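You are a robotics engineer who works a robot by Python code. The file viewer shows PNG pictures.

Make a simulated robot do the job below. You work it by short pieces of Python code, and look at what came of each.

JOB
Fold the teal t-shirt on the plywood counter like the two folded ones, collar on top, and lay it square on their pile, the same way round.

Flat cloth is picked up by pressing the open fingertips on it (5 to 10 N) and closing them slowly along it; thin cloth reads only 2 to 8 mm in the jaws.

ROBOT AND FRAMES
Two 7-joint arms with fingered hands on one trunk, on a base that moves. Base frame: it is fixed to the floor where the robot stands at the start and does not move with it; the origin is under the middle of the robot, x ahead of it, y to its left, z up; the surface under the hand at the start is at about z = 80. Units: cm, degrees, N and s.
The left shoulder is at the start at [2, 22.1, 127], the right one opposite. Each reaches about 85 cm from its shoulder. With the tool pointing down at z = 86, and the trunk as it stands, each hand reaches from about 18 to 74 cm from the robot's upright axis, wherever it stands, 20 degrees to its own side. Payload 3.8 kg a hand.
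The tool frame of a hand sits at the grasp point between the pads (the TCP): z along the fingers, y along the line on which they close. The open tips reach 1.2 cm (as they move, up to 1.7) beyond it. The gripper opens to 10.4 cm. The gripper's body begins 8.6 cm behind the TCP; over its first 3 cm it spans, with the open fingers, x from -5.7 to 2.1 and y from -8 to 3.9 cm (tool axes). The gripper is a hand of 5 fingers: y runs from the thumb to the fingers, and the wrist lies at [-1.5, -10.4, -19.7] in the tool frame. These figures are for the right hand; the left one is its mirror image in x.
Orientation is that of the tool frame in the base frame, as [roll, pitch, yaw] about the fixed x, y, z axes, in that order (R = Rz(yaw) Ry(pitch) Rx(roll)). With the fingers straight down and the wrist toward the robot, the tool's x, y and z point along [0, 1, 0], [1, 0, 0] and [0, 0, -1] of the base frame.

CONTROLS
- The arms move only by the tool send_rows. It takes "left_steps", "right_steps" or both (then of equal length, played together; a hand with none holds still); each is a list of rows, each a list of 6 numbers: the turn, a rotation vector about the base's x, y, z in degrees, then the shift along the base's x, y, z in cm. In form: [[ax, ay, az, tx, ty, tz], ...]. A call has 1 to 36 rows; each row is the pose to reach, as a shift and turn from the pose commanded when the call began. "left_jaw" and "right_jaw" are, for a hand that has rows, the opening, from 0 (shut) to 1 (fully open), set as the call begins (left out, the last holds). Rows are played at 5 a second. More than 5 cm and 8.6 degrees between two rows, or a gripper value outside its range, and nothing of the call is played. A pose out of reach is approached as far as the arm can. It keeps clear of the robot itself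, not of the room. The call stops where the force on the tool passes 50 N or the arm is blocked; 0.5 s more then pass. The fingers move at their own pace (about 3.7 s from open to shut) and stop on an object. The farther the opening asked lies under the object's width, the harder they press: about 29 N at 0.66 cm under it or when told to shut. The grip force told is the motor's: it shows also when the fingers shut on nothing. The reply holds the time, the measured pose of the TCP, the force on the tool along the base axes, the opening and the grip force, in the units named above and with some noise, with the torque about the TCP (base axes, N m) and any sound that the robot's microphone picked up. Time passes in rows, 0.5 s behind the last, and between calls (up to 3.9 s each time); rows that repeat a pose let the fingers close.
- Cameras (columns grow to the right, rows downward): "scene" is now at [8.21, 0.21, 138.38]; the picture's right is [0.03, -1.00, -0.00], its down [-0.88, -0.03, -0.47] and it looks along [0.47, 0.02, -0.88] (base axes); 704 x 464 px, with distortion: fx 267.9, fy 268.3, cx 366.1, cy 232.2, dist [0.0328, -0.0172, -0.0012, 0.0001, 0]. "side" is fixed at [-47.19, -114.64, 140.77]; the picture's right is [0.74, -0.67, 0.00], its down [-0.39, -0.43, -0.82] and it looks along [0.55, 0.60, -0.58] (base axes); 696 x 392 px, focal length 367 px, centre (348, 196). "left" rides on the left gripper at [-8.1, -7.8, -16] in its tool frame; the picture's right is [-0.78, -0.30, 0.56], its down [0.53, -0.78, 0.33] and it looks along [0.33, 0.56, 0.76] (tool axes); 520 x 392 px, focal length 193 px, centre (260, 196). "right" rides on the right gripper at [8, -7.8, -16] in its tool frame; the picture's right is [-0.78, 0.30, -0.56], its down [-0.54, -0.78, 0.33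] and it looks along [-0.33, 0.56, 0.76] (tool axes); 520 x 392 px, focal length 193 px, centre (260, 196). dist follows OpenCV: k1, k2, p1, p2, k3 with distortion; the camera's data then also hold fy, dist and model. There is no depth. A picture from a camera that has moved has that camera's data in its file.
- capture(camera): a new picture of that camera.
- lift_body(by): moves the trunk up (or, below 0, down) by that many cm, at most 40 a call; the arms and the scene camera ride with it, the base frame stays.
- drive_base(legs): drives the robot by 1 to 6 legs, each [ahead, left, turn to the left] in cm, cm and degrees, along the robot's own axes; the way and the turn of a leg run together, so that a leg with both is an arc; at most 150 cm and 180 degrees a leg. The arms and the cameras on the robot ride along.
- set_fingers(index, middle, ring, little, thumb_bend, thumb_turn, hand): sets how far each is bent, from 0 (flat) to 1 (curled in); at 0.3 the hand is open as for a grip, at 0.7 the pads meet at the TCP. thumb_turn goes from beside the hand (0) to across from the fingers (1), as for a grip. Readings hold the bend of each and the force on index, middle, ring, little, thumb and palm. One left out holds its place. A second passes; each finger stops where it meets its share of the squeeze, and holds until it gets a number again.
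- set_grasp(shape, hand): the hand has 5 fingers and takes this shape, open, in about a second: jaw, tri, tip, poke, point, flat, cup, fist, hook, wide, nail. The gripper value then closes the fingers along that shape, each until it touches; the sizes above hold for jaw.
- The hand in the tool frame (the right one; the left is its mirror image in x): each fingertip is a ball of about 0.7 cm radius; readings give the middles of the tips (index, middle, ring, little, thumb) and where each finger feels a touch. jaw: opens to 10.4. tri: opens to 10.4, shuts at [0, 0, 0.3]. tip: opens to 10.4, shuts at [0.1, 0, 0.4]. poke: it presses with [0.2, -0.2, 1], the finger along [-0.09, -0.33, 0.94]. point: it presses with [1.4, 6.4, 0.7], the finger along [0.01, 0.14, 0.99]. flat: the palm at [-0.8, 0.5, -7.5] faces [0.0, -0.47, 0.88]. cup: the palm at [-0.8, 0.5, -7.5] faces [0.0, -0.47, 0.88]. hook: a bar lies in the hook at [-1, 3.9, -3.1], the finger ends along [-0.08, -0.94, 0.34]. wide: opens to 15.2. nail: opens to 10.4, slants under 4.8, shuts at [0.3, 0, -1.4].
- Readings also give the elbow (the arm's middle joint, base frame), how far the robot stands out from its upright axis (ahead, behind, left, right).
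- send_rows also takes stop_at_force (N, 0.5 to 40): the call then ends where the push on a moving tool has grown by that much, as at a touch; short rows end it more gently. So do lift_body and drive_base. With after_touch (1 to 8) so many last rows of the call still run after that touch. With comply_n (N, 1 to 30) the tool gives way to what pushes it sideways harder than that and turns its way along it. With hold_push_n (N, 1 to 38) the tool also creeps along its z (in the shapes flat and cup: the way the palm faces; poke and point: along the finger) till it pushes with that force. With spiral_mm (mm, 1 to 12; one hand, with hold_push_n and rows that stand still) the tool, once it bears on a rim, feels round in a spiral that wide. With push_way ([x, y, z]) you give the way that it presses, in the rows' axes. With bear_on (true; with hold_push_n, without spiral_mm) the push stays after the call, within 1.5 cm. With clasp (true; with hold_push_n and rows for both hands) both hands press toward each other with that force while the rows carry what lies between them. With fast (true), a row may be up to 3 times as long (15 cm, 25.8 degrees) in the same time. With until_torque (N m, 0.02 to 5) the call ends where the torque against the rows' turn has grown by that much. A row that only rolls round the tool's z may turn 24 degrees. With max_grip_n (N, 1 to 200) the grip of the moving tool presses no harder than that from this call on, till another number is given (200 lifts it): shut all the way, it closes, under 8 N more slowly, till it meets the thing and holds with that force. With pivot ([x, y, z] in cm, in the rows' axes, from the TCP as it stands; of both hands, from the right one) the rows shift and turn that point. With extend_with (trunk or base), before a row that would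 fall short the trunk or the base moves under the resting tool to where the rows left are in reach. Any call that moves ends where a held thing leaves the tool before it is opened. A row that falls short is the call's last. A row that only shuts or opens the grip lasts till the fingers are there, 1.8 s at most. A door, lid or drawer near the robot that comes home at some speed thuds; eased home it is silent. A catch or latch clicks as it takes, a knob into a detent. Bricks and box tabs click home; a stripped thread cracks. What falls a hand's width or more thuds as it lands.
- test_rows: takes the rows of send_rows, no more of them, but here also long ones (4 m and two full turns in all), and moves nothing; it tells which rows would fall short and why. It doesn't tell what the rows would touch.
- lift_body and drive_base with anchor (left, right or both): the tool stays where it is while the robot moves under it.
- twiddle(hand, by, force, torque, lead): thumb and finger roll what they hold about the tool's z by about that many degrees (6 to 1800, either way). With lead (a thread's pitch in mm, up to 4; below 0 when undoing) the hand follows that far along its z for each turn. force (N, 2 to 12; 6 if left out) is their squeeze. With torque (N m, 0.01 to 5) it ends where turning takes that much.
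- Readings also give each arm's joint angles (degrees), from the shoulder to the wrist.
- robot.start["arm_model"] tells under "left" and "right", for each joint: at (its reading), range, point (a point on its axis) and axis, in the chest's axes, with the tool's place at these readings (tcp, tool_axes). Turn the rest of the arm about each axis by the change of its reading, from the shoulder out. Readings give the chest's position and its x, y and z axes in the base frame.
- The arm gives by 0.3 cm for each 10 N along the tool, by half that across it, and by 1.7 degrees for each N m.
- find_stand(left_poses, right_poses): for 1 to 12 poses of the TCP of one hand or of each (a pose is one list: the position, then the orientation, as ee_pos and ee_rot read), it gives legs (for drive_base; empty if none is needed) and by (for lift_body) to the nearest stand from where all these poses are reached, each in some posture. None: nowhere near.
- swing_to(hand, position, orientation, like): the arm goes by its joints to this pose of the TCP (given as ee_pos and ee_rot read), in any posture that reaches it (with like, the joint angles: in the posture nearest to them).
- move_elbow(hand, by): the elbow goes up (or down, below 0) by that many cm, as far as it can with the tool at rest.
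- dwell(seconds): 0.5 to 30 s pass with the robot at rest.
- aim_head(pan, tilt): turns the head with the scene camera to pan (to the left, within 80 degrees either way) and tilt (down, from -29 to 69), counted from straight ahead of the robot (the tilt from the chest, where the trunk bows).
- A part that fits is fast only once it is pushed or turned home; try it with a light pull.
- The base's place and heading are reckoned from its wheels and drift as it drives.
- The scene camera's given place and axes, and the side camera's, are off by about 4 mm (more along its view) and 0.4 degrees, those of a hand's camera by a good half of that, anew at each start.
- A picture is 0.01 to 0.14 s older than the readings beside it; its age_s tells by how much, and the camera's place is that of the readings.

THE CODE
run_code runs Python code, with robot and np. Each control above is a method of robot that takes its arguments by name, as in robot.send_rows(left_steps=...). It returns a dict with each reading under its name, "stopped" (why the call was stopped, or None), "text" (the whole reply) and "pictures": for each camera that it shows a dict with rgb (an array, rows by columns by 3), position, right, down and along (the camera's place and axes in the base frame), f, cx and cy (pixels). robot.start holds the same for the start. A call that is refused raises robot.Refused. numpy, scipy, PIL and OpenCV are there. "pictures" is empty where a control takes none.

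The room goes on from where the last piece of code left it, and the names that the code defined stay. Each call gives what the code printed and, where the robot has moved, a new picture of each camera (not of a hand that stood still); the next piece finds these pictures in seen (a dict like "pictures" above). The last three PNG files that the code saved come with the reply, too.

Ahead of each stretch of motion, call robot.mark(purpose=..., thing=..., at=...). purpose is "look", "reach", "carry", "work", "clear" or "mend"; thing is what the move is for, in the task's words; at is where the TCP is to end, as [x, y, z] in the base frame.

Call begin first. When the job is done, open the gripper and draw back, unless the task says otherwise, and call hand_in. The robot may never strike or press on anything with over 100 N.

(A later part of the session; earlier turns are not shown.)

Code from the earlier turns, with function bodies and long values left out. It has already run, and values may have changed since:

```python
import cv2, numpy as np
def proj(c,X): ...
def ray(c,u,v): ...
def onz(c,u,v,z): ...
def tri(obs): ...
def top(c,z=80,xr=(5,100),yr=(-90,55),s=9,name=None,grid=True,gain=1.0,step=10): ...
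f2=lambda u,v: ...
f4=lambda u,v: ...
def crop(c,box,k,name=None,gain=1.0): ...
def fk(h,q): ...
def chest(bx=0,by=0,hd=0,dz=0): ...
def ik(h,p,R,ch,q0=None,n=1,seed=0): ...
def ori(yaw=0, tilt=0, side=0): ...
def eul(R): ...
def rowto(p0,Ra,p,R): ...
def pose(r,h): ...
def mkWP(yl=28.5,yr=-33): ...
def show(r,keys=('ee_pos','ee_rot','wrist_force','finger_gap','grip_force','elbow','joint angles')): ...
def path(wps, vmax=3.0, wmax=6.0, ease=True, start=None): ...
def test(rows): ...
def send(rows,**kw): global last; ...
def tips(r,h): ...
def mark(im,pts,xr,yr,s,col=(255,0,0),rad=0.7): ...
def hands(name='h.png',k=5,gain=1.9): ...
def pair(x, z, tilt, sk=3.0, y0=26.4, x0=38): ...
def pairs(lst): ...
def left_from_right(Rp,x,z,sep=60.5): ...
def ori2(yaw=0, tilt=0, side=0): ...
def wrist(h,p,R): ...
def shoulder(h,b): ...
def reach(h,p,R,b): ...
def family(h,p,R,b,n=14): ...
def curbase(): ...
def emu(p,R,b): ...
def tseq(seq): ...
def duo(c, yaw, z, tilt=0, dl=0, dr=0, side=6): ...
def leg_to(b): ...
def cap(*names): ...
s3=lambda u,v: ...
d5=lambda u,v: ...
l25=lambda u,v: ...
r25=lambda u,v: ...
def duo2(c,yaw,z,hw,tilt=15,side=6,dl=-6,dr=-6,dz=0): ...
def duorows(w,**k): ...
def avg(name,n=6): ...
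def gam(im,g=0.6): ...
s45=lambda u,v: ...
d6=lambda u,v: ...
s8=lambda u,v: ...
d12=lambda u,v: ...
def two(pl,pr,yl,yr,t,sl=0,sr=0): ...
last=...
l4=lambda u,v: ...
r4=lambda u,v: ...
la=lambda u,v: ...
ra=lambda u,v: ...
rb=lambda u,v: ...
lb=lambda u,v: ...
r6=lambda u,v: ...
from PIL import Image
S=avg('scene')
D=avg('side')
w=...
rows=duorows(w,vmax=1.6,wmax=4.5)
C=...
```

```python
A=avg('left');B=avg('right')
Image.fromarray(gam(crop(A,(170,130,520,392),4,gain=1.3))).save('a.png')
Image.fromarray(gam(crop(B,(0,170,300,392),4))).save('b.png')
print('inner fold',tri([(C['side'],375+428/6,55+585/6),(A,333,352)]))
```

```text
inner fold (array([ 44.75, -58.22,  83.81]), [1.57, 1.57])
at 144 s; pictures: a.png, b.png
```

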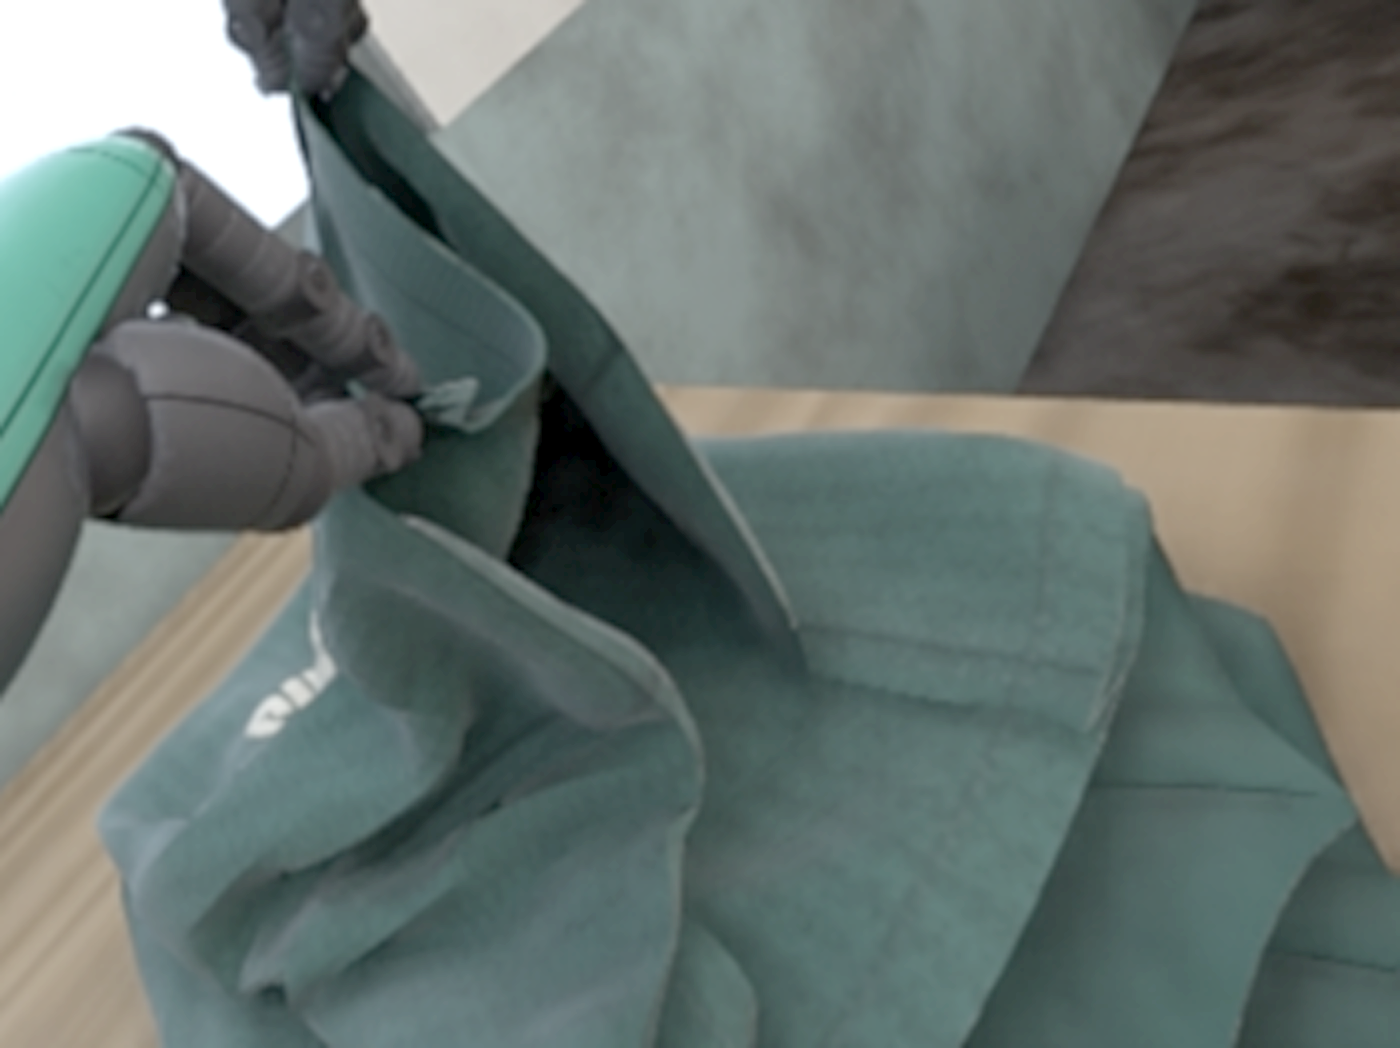

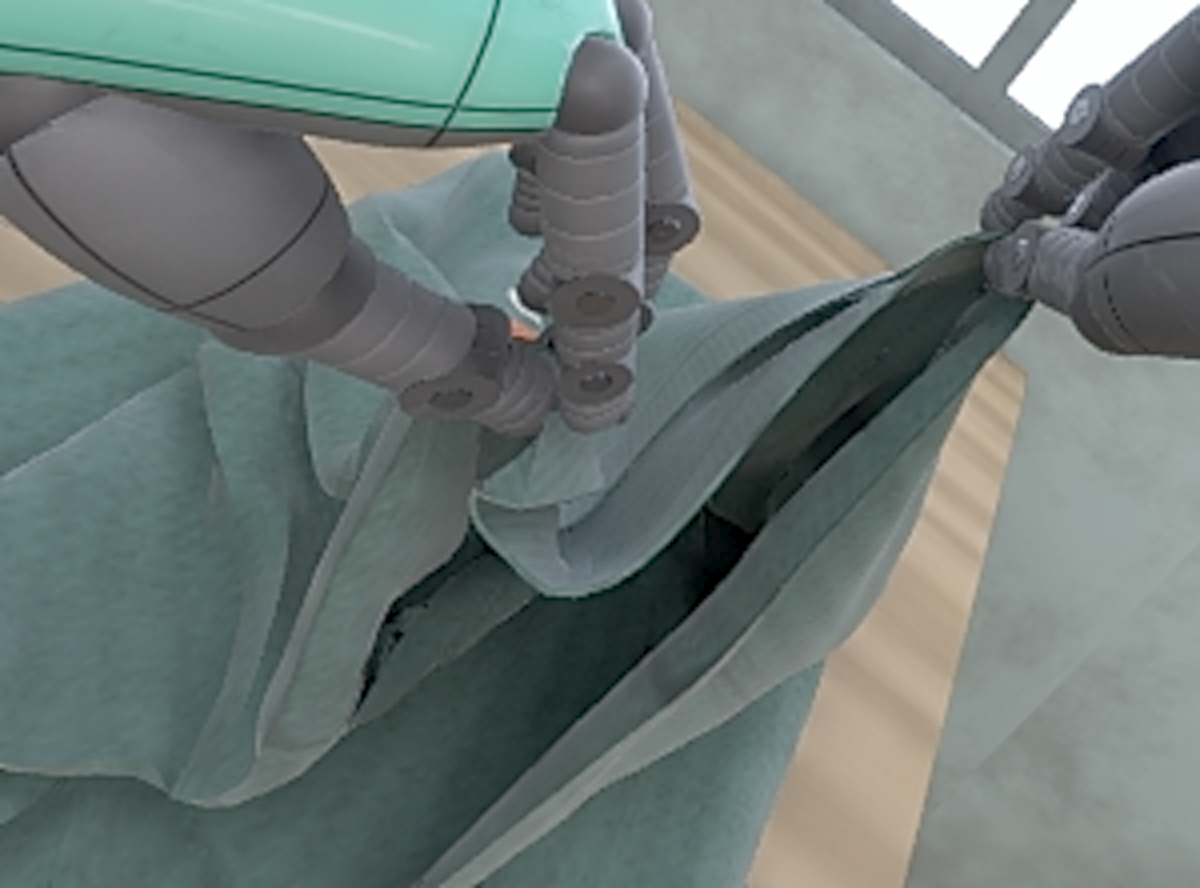

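```python
print('Lsh',tri([(A,342.5,310),(B,65,358.75)]))
w=[two((43,-54,99.8),(48.8,-61.5,106.6),-42,20,42),
   two((42,-50,101),(48.6,-57.8,105.3),-40,20,42),
   two((41.5,-49.6,100.8),(45,-57.3,100.3),-40,20,42)]
rows=duorows(w,vmax=1.6,wmax=4.5)
if test(rows):
    robot.mark(purpose='mend',thing='teal t-shirt: tuck the right sleeve under',at=[45,-57.3,100.3])
    send(rows)
    A=avg('left');B=avg('right');D=avg('side')
    Image.fromarray(gam(crop(A,(170,130,520,392),3,gain=1.3))).save('a.png')
    Image.fromarray(gam(crop(B,(0,150,340,392),3))).save('b.png')
    Image.fromarray(gam(crop(D,(375,55,535,200),6))).save('c.png')
```

```text
Lsh (array([ 41.98, -60.32,  87.48]), [0.57, 0.57])
13 rows: every row is in reach
t 147.2 stopped: None | base [-4.37, -18.62, -26.0] out [65.0, 38.0, 37.0, 54.0] chest [-3.15, -19.36, 114.71]
  left {'ee_pos': [41.45, -49.55, 100.77], 'ee_rot': [138.1, 0.1, 50.0], 'wrist_force': [0.3, 0.1, -0.3], 'finger_gap': 0.0, 'grip_force': 29.0, 'elbow': [38.79, -4.4, 108.81], 'joint angles': [87.3, 25.0, -89.7, 116.3, 0.4, -77.6, 87.1]}
  right {'ee_pos': [45.0, -57.3, 100.34], 'ee_rot': [137.9, 0.1, 110.1], 'wrist_force': [0.5, -0.2, 0.2], 'finger_gap': 0.0, 'grip_force': 29.3, 'elbow': [-6.5, -70.21, 112.91], 'joint angles': [94.9, 64.2, -95.7, 102.6, -23.6, 7.8, 108.8]}
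   ["left joints allow a turn about the tool's z of: [90.0, -60.0]", "right joints allow a turn about the tool's z of: [210.0, -360.0]"]
at 147 s; pictures: scene, right, left, side, a.png, b.png, c.png
```

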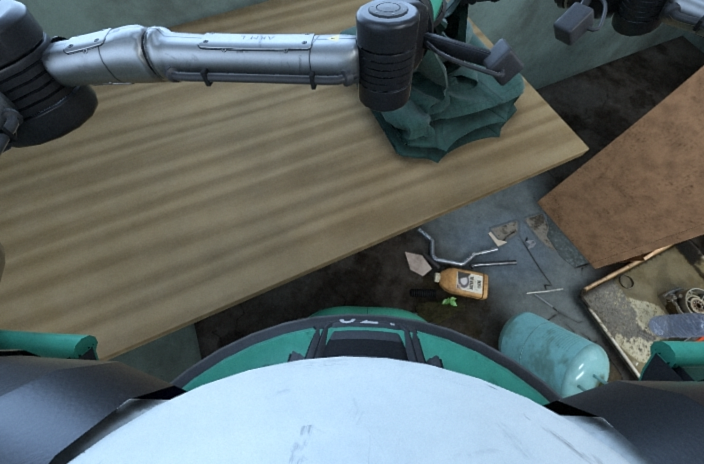

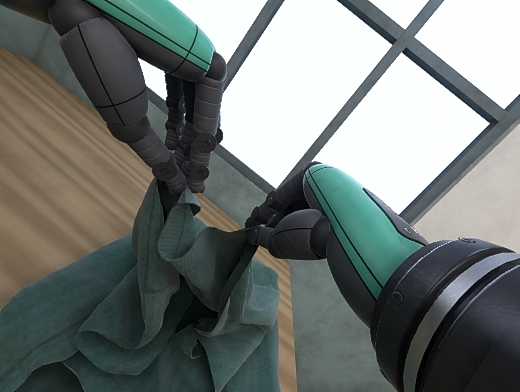

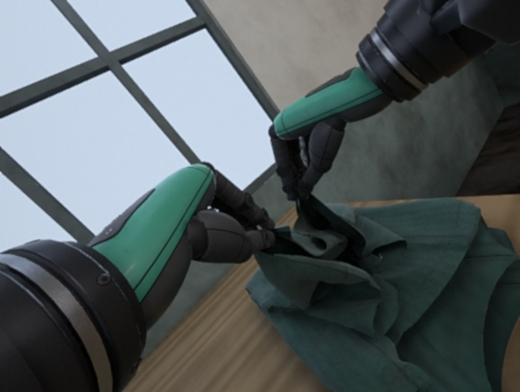

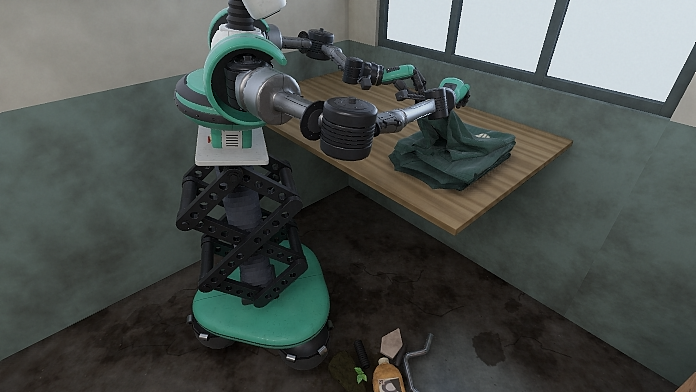

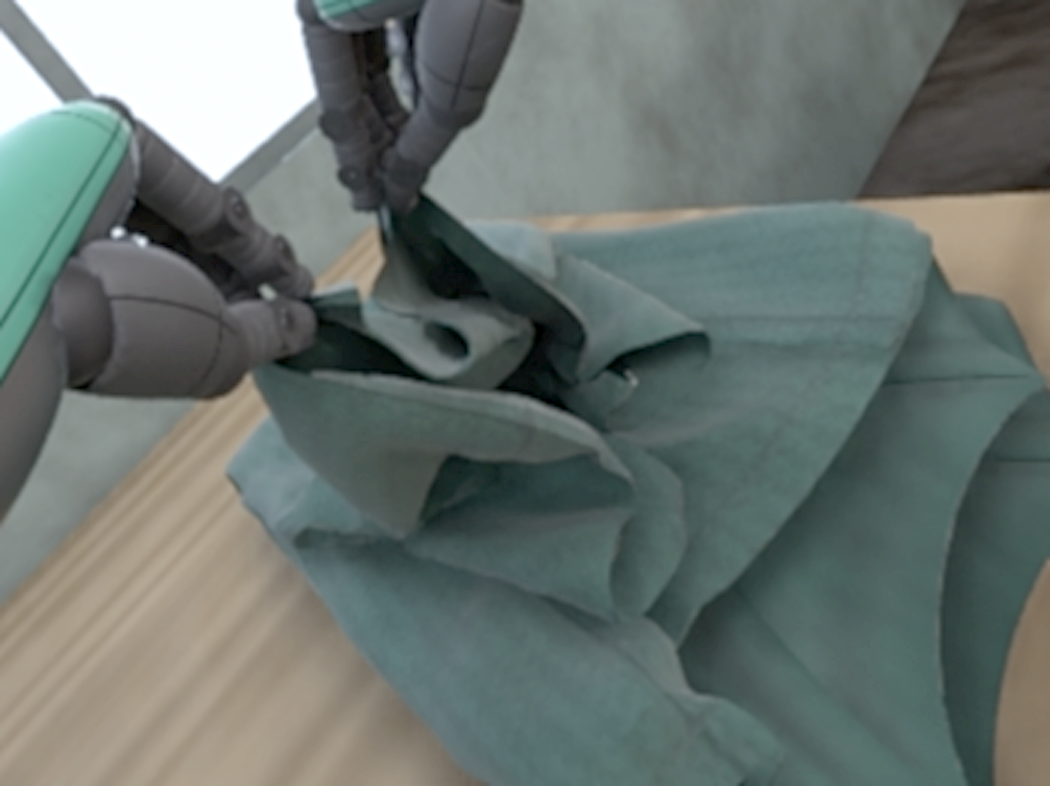

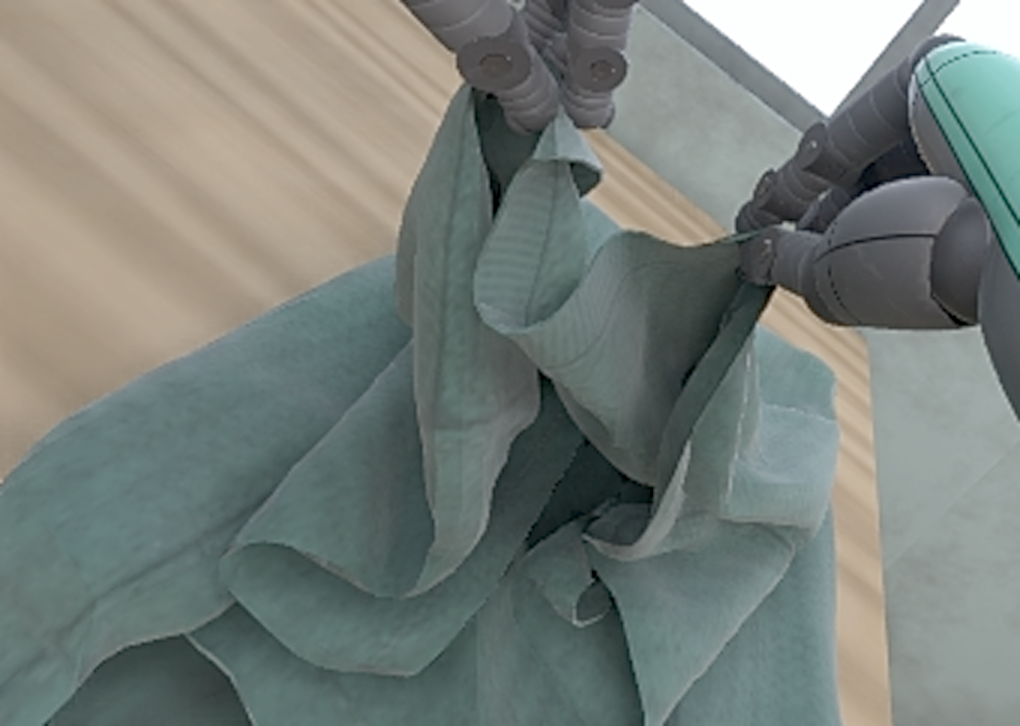

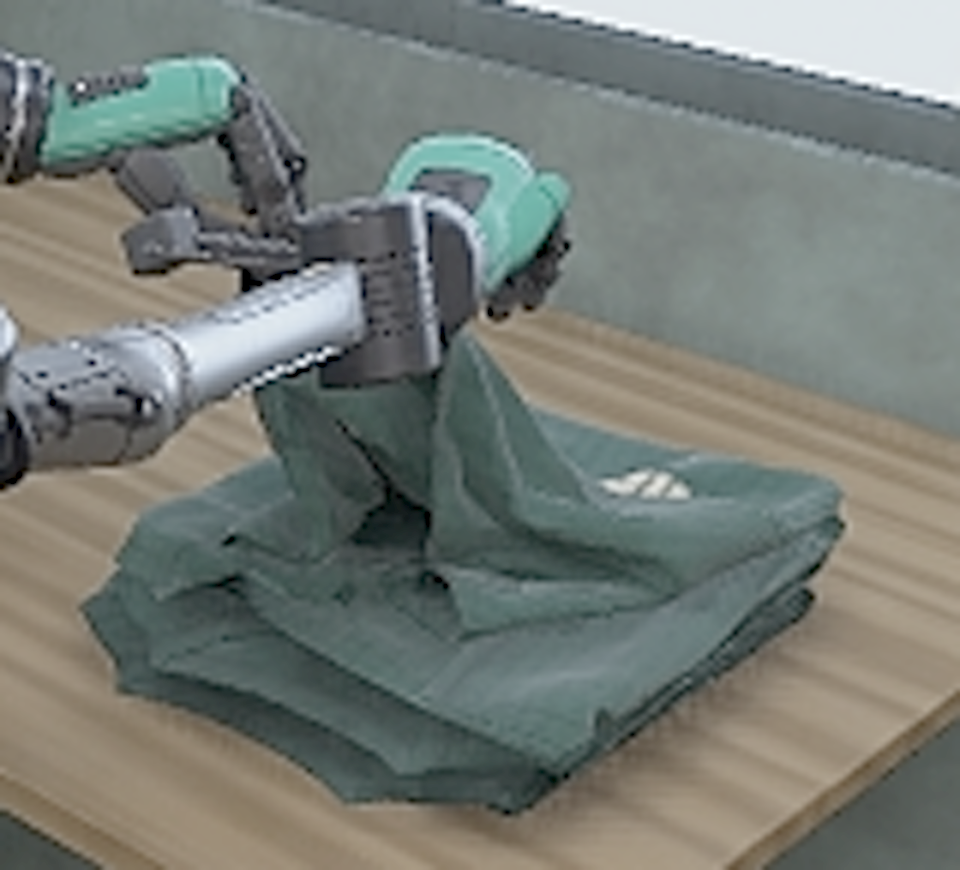

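```python
print('Lin',tri([(A,380,291.7),(B,138.3,348.3)]));print('Rin',tri([(A,365,258.3),(B,196.7,330)]))
w=[two((40.5,-50.2,99.6),(42.5,-65.5,100.3),-33,8,43),
   two((38.0,-50.8,96.0),(39.0,-67.4,96.5),-28,0,44),
   two((36.0,-51.0,91.5),(36.8,-67.6,91.5),-28,0,45)]
rows=duorows(w,vmax=1.7,wmax=4.5)
if test(rows):
    robot.mark(purpose='mend',thing='teal t-shirt: lay the collar half back on the pile',at=[36.8,-67.6,91.5])
    send(rows)
    A=avg('left');B=avg('right');D=avg('side');S=avg('scene')
    Image.fromarray(gam(crop(S,(325,0,545,175),5))).save('a.png')
    Image.fromarray(np.hstack([gam(crop(A,(170,150,520,392),2.3,gain=1.3)),gam(crop(B,(0,150,350,392),2.3))])).save('b.png')
    Image.fromarray(gam(crop(D,(375,75,535,200),6))).save('c.png')
```

```text
Lin (array([ 40.49, -55.47,  85.7 ]), [0.34, 0.34])
Rin (array([ 44.8 , -59.35,  86.12]), [0.61, 0.61])
14 rows: every row is in reach
t 150.5 stopped: None | base [-4.38, -18.62, -26.0] out [61.0, 38.0, 34.0, 57.0] chest [-3.17, -19.37, 114.76]
  left {'ee_pos': [36.03, -51.05, 91.52], 'ee_rot': [135.2, -0.4, 62.0], 'wrist_force': [0.5, 0.0, 0.0], 'finger_gap': 0.0, 'grip_force': 29.0, 'elbow': [35.07, -12.1, 103.3], 'joint angles': [77.6, 8.0, -100.6, 105.3, -14.4, -97.4, 97.8]}
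  right {'ee_pos': [36.75, -67.58, 91.43], 'ee_rot': [135.6, 0.1, 90.0], 'wrist_force': [0.2, 0.0, 0.2], 'finger_gap': 0.0, 'grip_force': 29.2, 'elbow': [-16.0, -68.78, 107.9], 'joint angles': [41.8, 77.6, -54.8, 109.6, -73.0, -8.4, 146.6]}
   ["left joints allow a turn about the tool's z of: [120.0, -60.0]", "right joints allow a turn about the tool's z of: [0.0, 0.0]"]
at 151 s; pictures: scene, right, left, side, a.png, b.png, c.png
```

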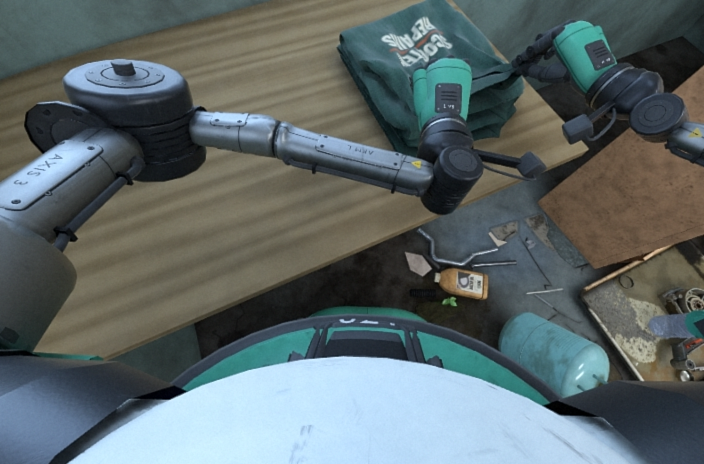

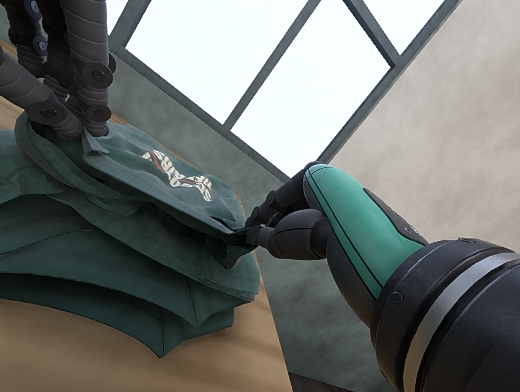

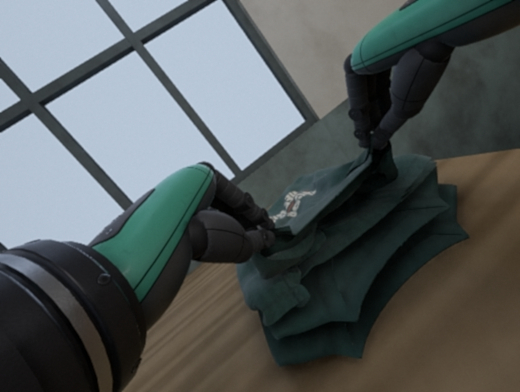

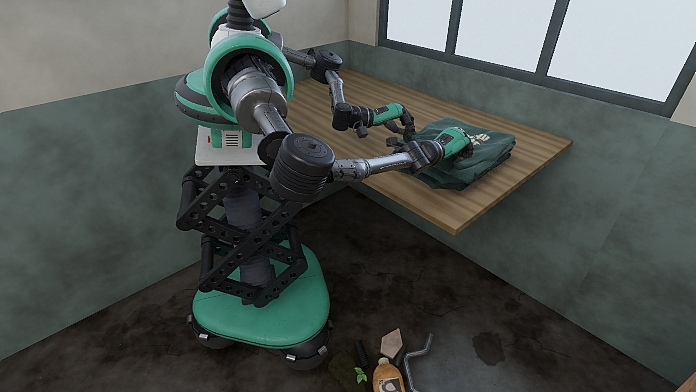

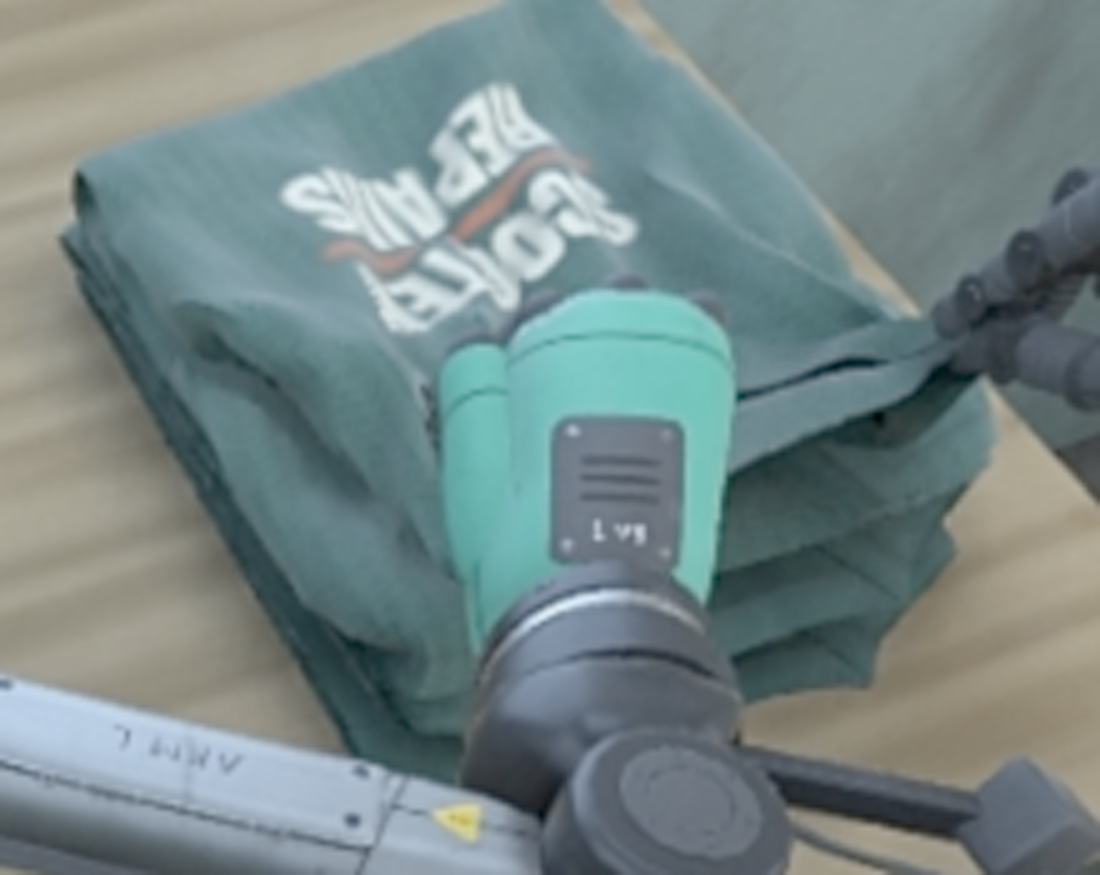

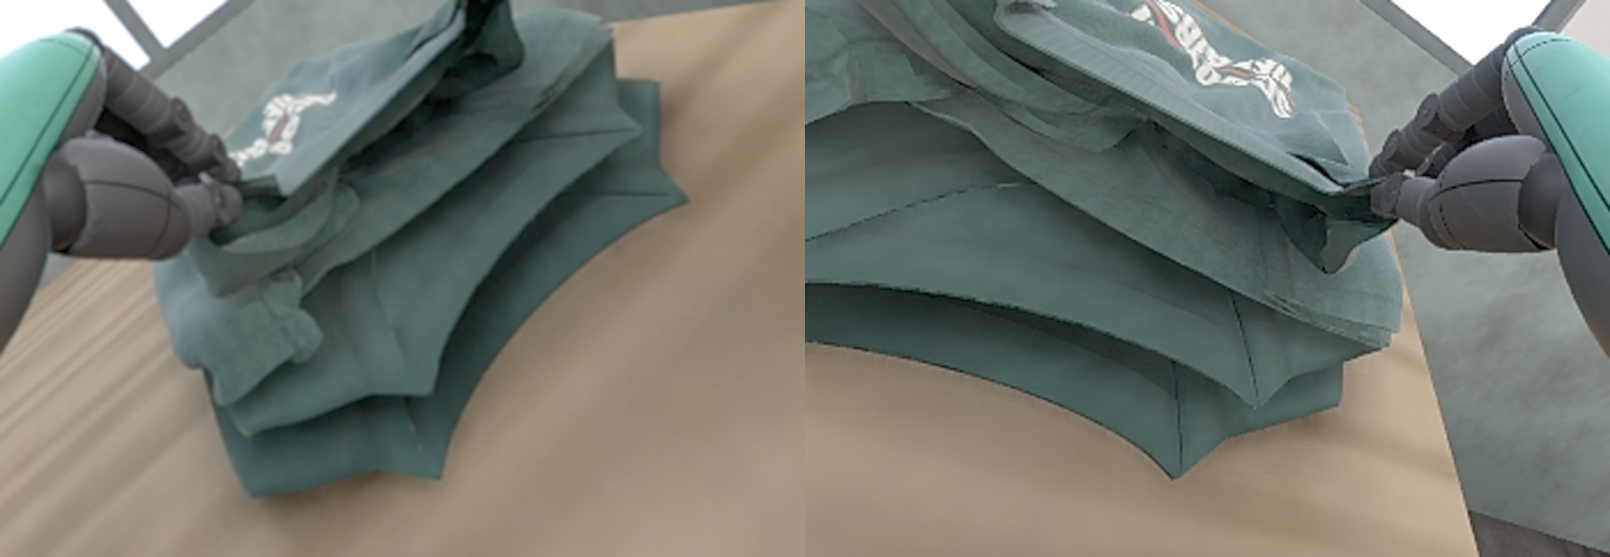

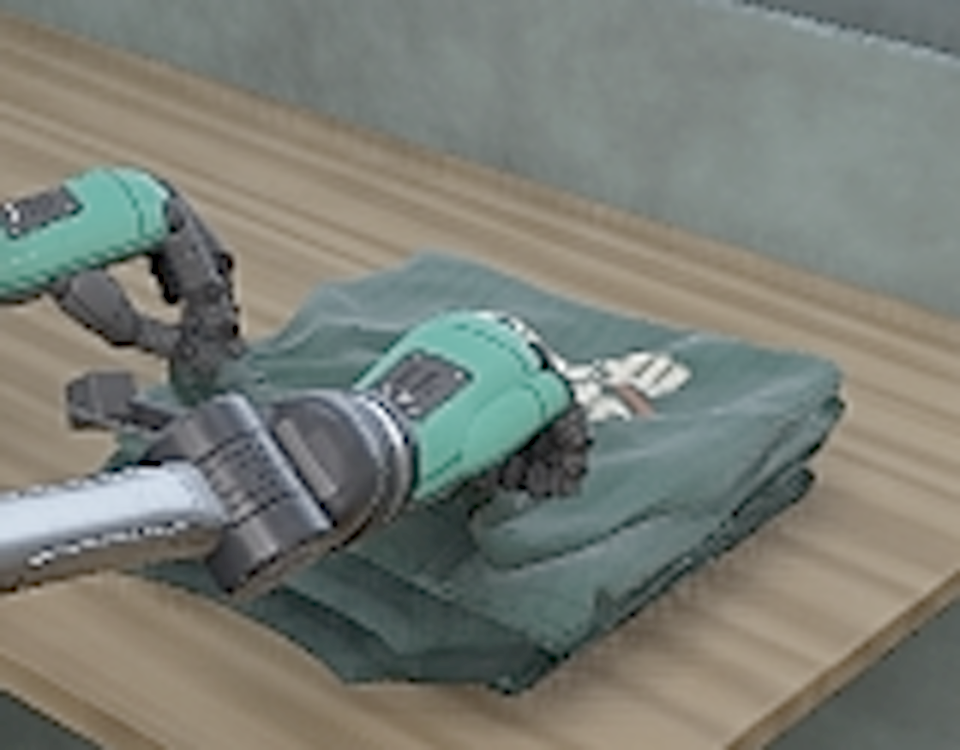

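```python
Image.fromarray(gam(top(S,86.5,(25,75),(-82,-35),20,step=5))).save('a.png')
Image.fromarray(gam(crop(A,(220,120,480,380),4,gain=1.5))).save('b.png')
Image.fromarray(gam(crop(B,(0,90,290,370),4))).save('c.png')
print(tips(last,'left'));print(tips(last,'right'))
print([ (j['range']) for j in robot.start['arm_model']['right']['joints']] if 'joints' in robot.start['arm_model']['right'] else robot.start['arm_model']['right'])
```

```text
[[ 36.31786762 -52.03030138  91.57604847]
 [ 36.92562404 -50.40246535  91.20702003]
 [ 37.34451045 -48.5769242   91.42641389]
 [ 37.38189667 -47.00843562  92.51349524]
 [ 35.93953909 -51.06415287  90.798601  ]]
[[ 37.55068993 -66.79973196  91.58289677]
 [ 36.98625651 -68.85069354  91.0337415 ]
 [ 36.69313837 -70.39004405  91.40721407]
 [ 35.95371663 -71.91834969  92.37934439]
 [ 36.75851381 -67.47093832  90.89228905]]
{'at': [64.69, 61.55, -63.52, 130.75, 47.98, -83.27, 64.53], 'range': [[-66.0, 170.0], [-23.0, 147.0], [-147.0, 147.0], [2.0, 144.0], [-164.0, 164.0], [-115.0, 115.0], [-172.0, 172.0]], 'point': [[3.98, -15.21, 0.03], [3.98, -22.11, 0.03], [7.75, -29.81, -1.76], [19.22, -46.52, -5.72], [26.15, -38.26, -4.12], [35.12, -18.25, -0.03], [38.61, -18.23, -4.28]], 'axis': [[0.0, -1.0, 0.0], [-0.4274, 0.0, -0.904], [0.4306, -0.8793, -0.2036], [0.0281, -0.2124, 0.9768], [0.4023, 0.8969, 0.1835], [0.6986, -0.4303, 0.5717], [0.6348, 0.004, -0.7727]], 'slides': [False, False, False, False, False, False, False], 'tcp': [46.38, -16.66, -19.3], 'tool_axes': [[-0.0023, 1.0, 0.0033], [0.9991, 0.0022, 0.0419], [0.0419, 0.0034, -0.9991]]}
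at 151 s; pictures: a.png, b.png, c.png
```

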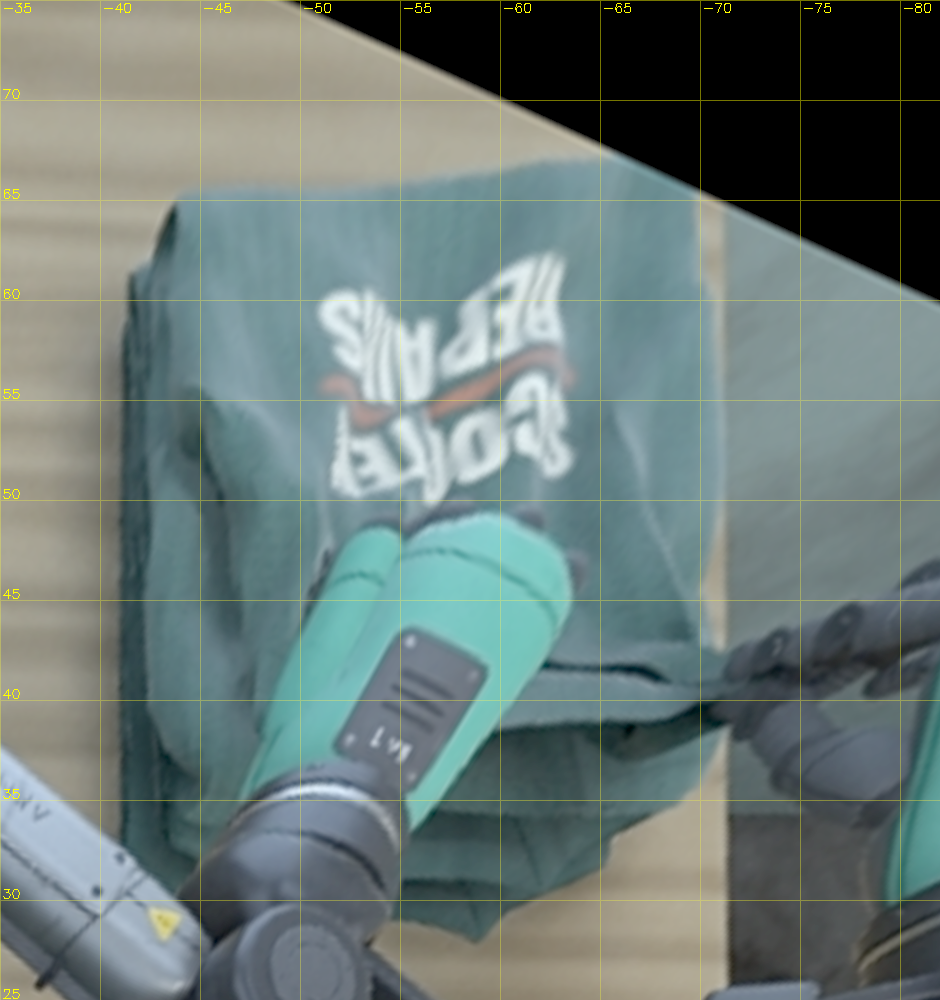

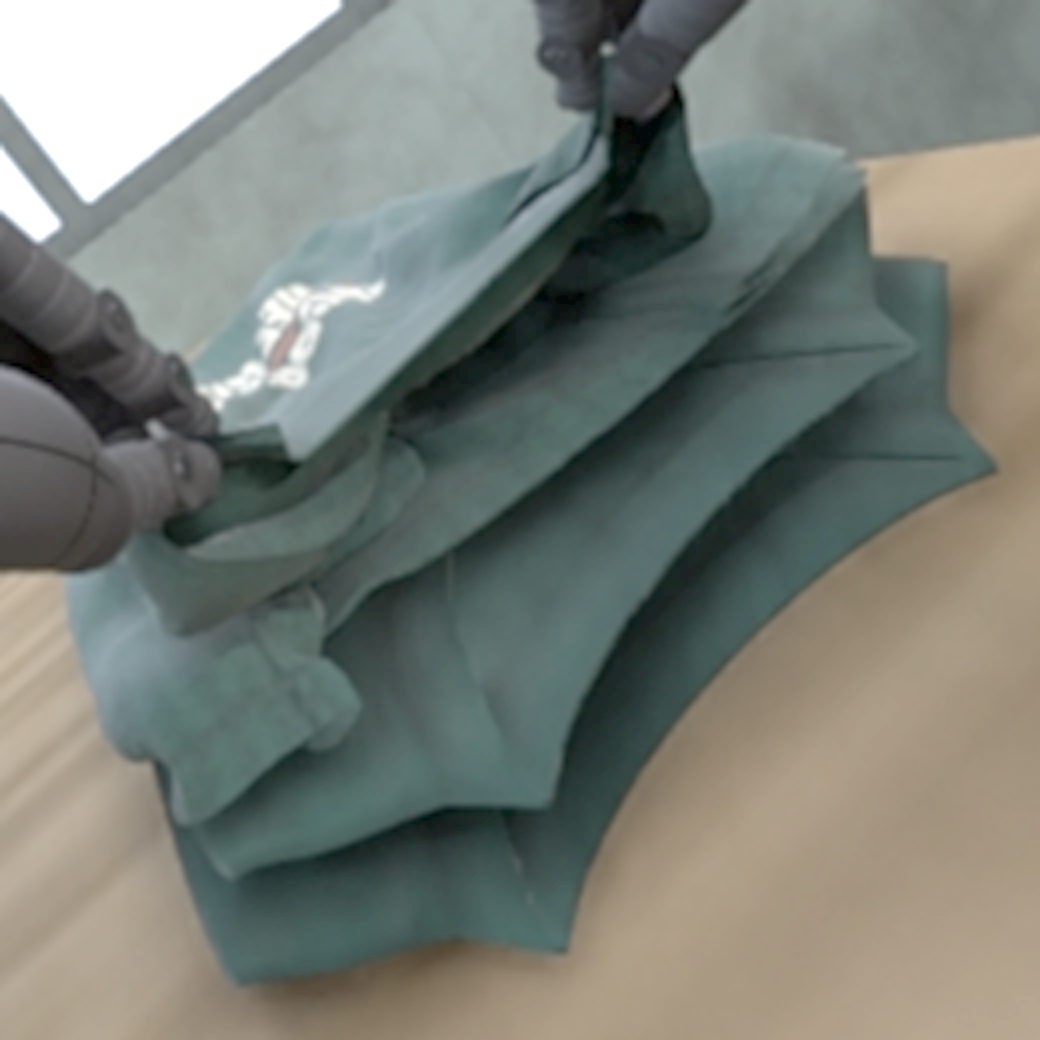

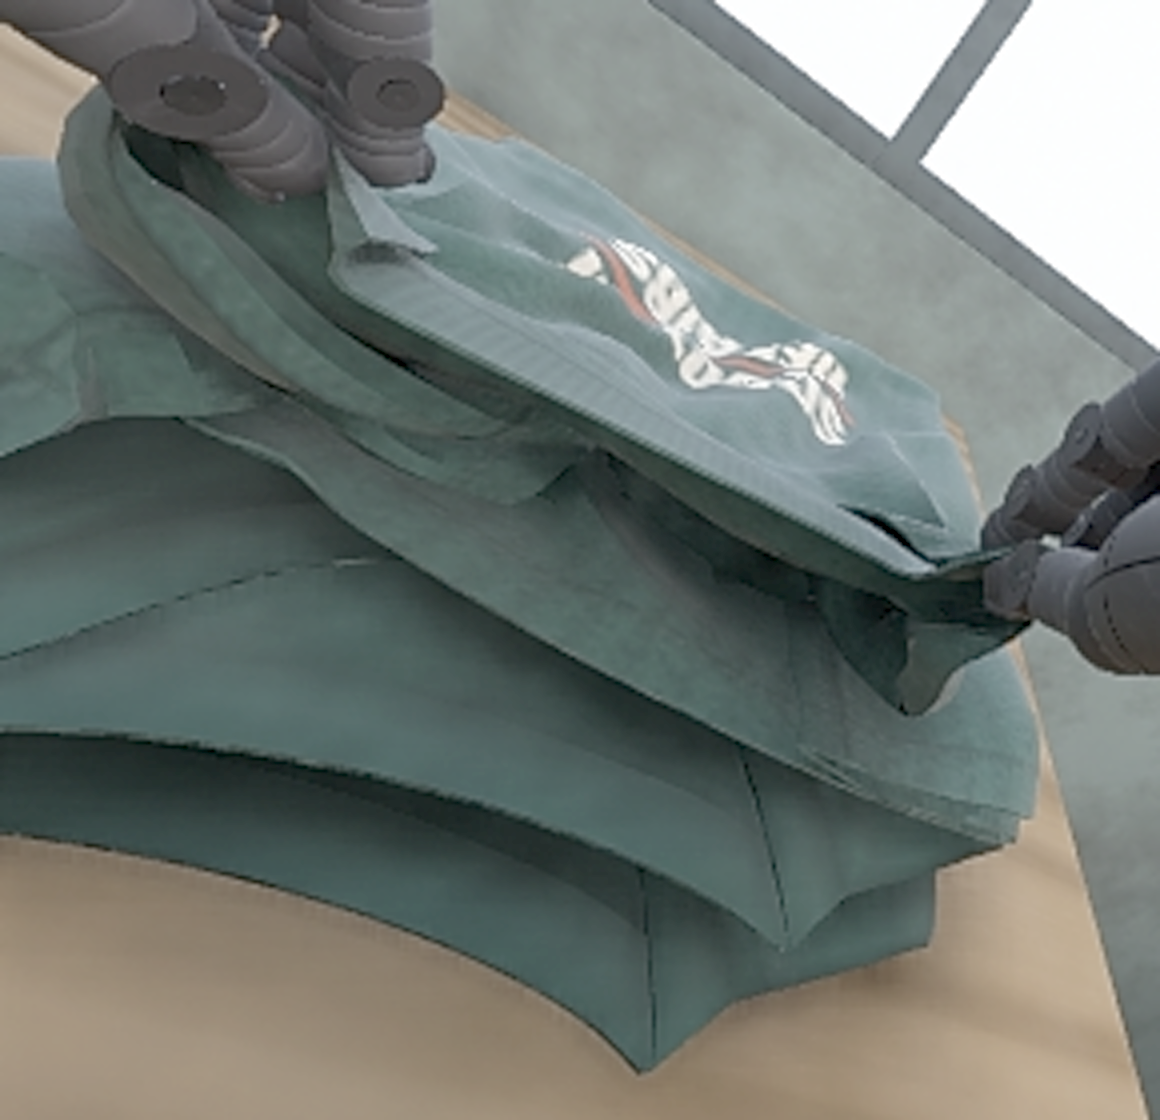

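```python
w=[two((34.3,-51.4,89.8),(35.0,-67.4,89.8),-27,0,45),
   two((33.7,-51.6,87.5),(34.4,-67.4,87.5),-26,0,45)]
rows=duorows(w,vmax=1.0,wmax=4.5)
if test(rows):
    robot.mark(purpose='mend',thing='teal t-shirt: lay the collar on the pile',at=[34.4,-67.4,87.5])
    send(rows)
    A=avg('left');B=avg('right');D=avg('side');S=avg('scene')
    Image.fromarray(gam(top(S,86.5,(25,75),(-82,-35),20,step=5))).save('a.png')
    Image.fromarray(np.hstack([gam(crop(A,(200,110,480,380),3,gain=1.4)),gam(crop(B,(0,90,290,360),3))])).save('b.png')
    Image.fromarray(gam(crop(D,(375,75,535,200),6))).save('c.png')
```

```text
7 rows: every row is in reach
t 152.5 stopped: None | base [-4.37, -18.62, -26.0] out [58.0, 38.0, 34.0, 57.0] chest [-3.16, -19.38, 114.73]
  left {'ee_pos': [33.67, -51.56, 87.5], 'ee_rot': [134.7, 0.2, 64.1], 'wrist_force': [0.4, -0.1, 0.4], 'finger_gap': 0.0, 'grip_force': 29.1, 'elbow': [32.9, -13.99, 100.89], 'joint angles': [73.0, 2.6, -104.3, 99.2, -18.2, -100.8, 101.8]}
  right {'ee_pos': [34.46, -67.44, 87.54], 'ee_rot': [134.6, 0.1, 90.0], 'wrist_force': [0.2, -0.1, 0.0], 'finger_gap': 0.0, 'grip_force': 28.9, 'elbow': [-17.01, -68.52, 107.49], 'joint angles': [34.8, 78.4, -55.2, 108.7, -93.4, -15.6, 164.3]}
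   ["left joints allow a turn about the tool's z of: [130.0, -60.0]", "right joints allow a turn about the tool's z of: [0.0, 0.0]"]
at 153 s; pictures: scene, right, left, side, a.png, b.png, c.png
```

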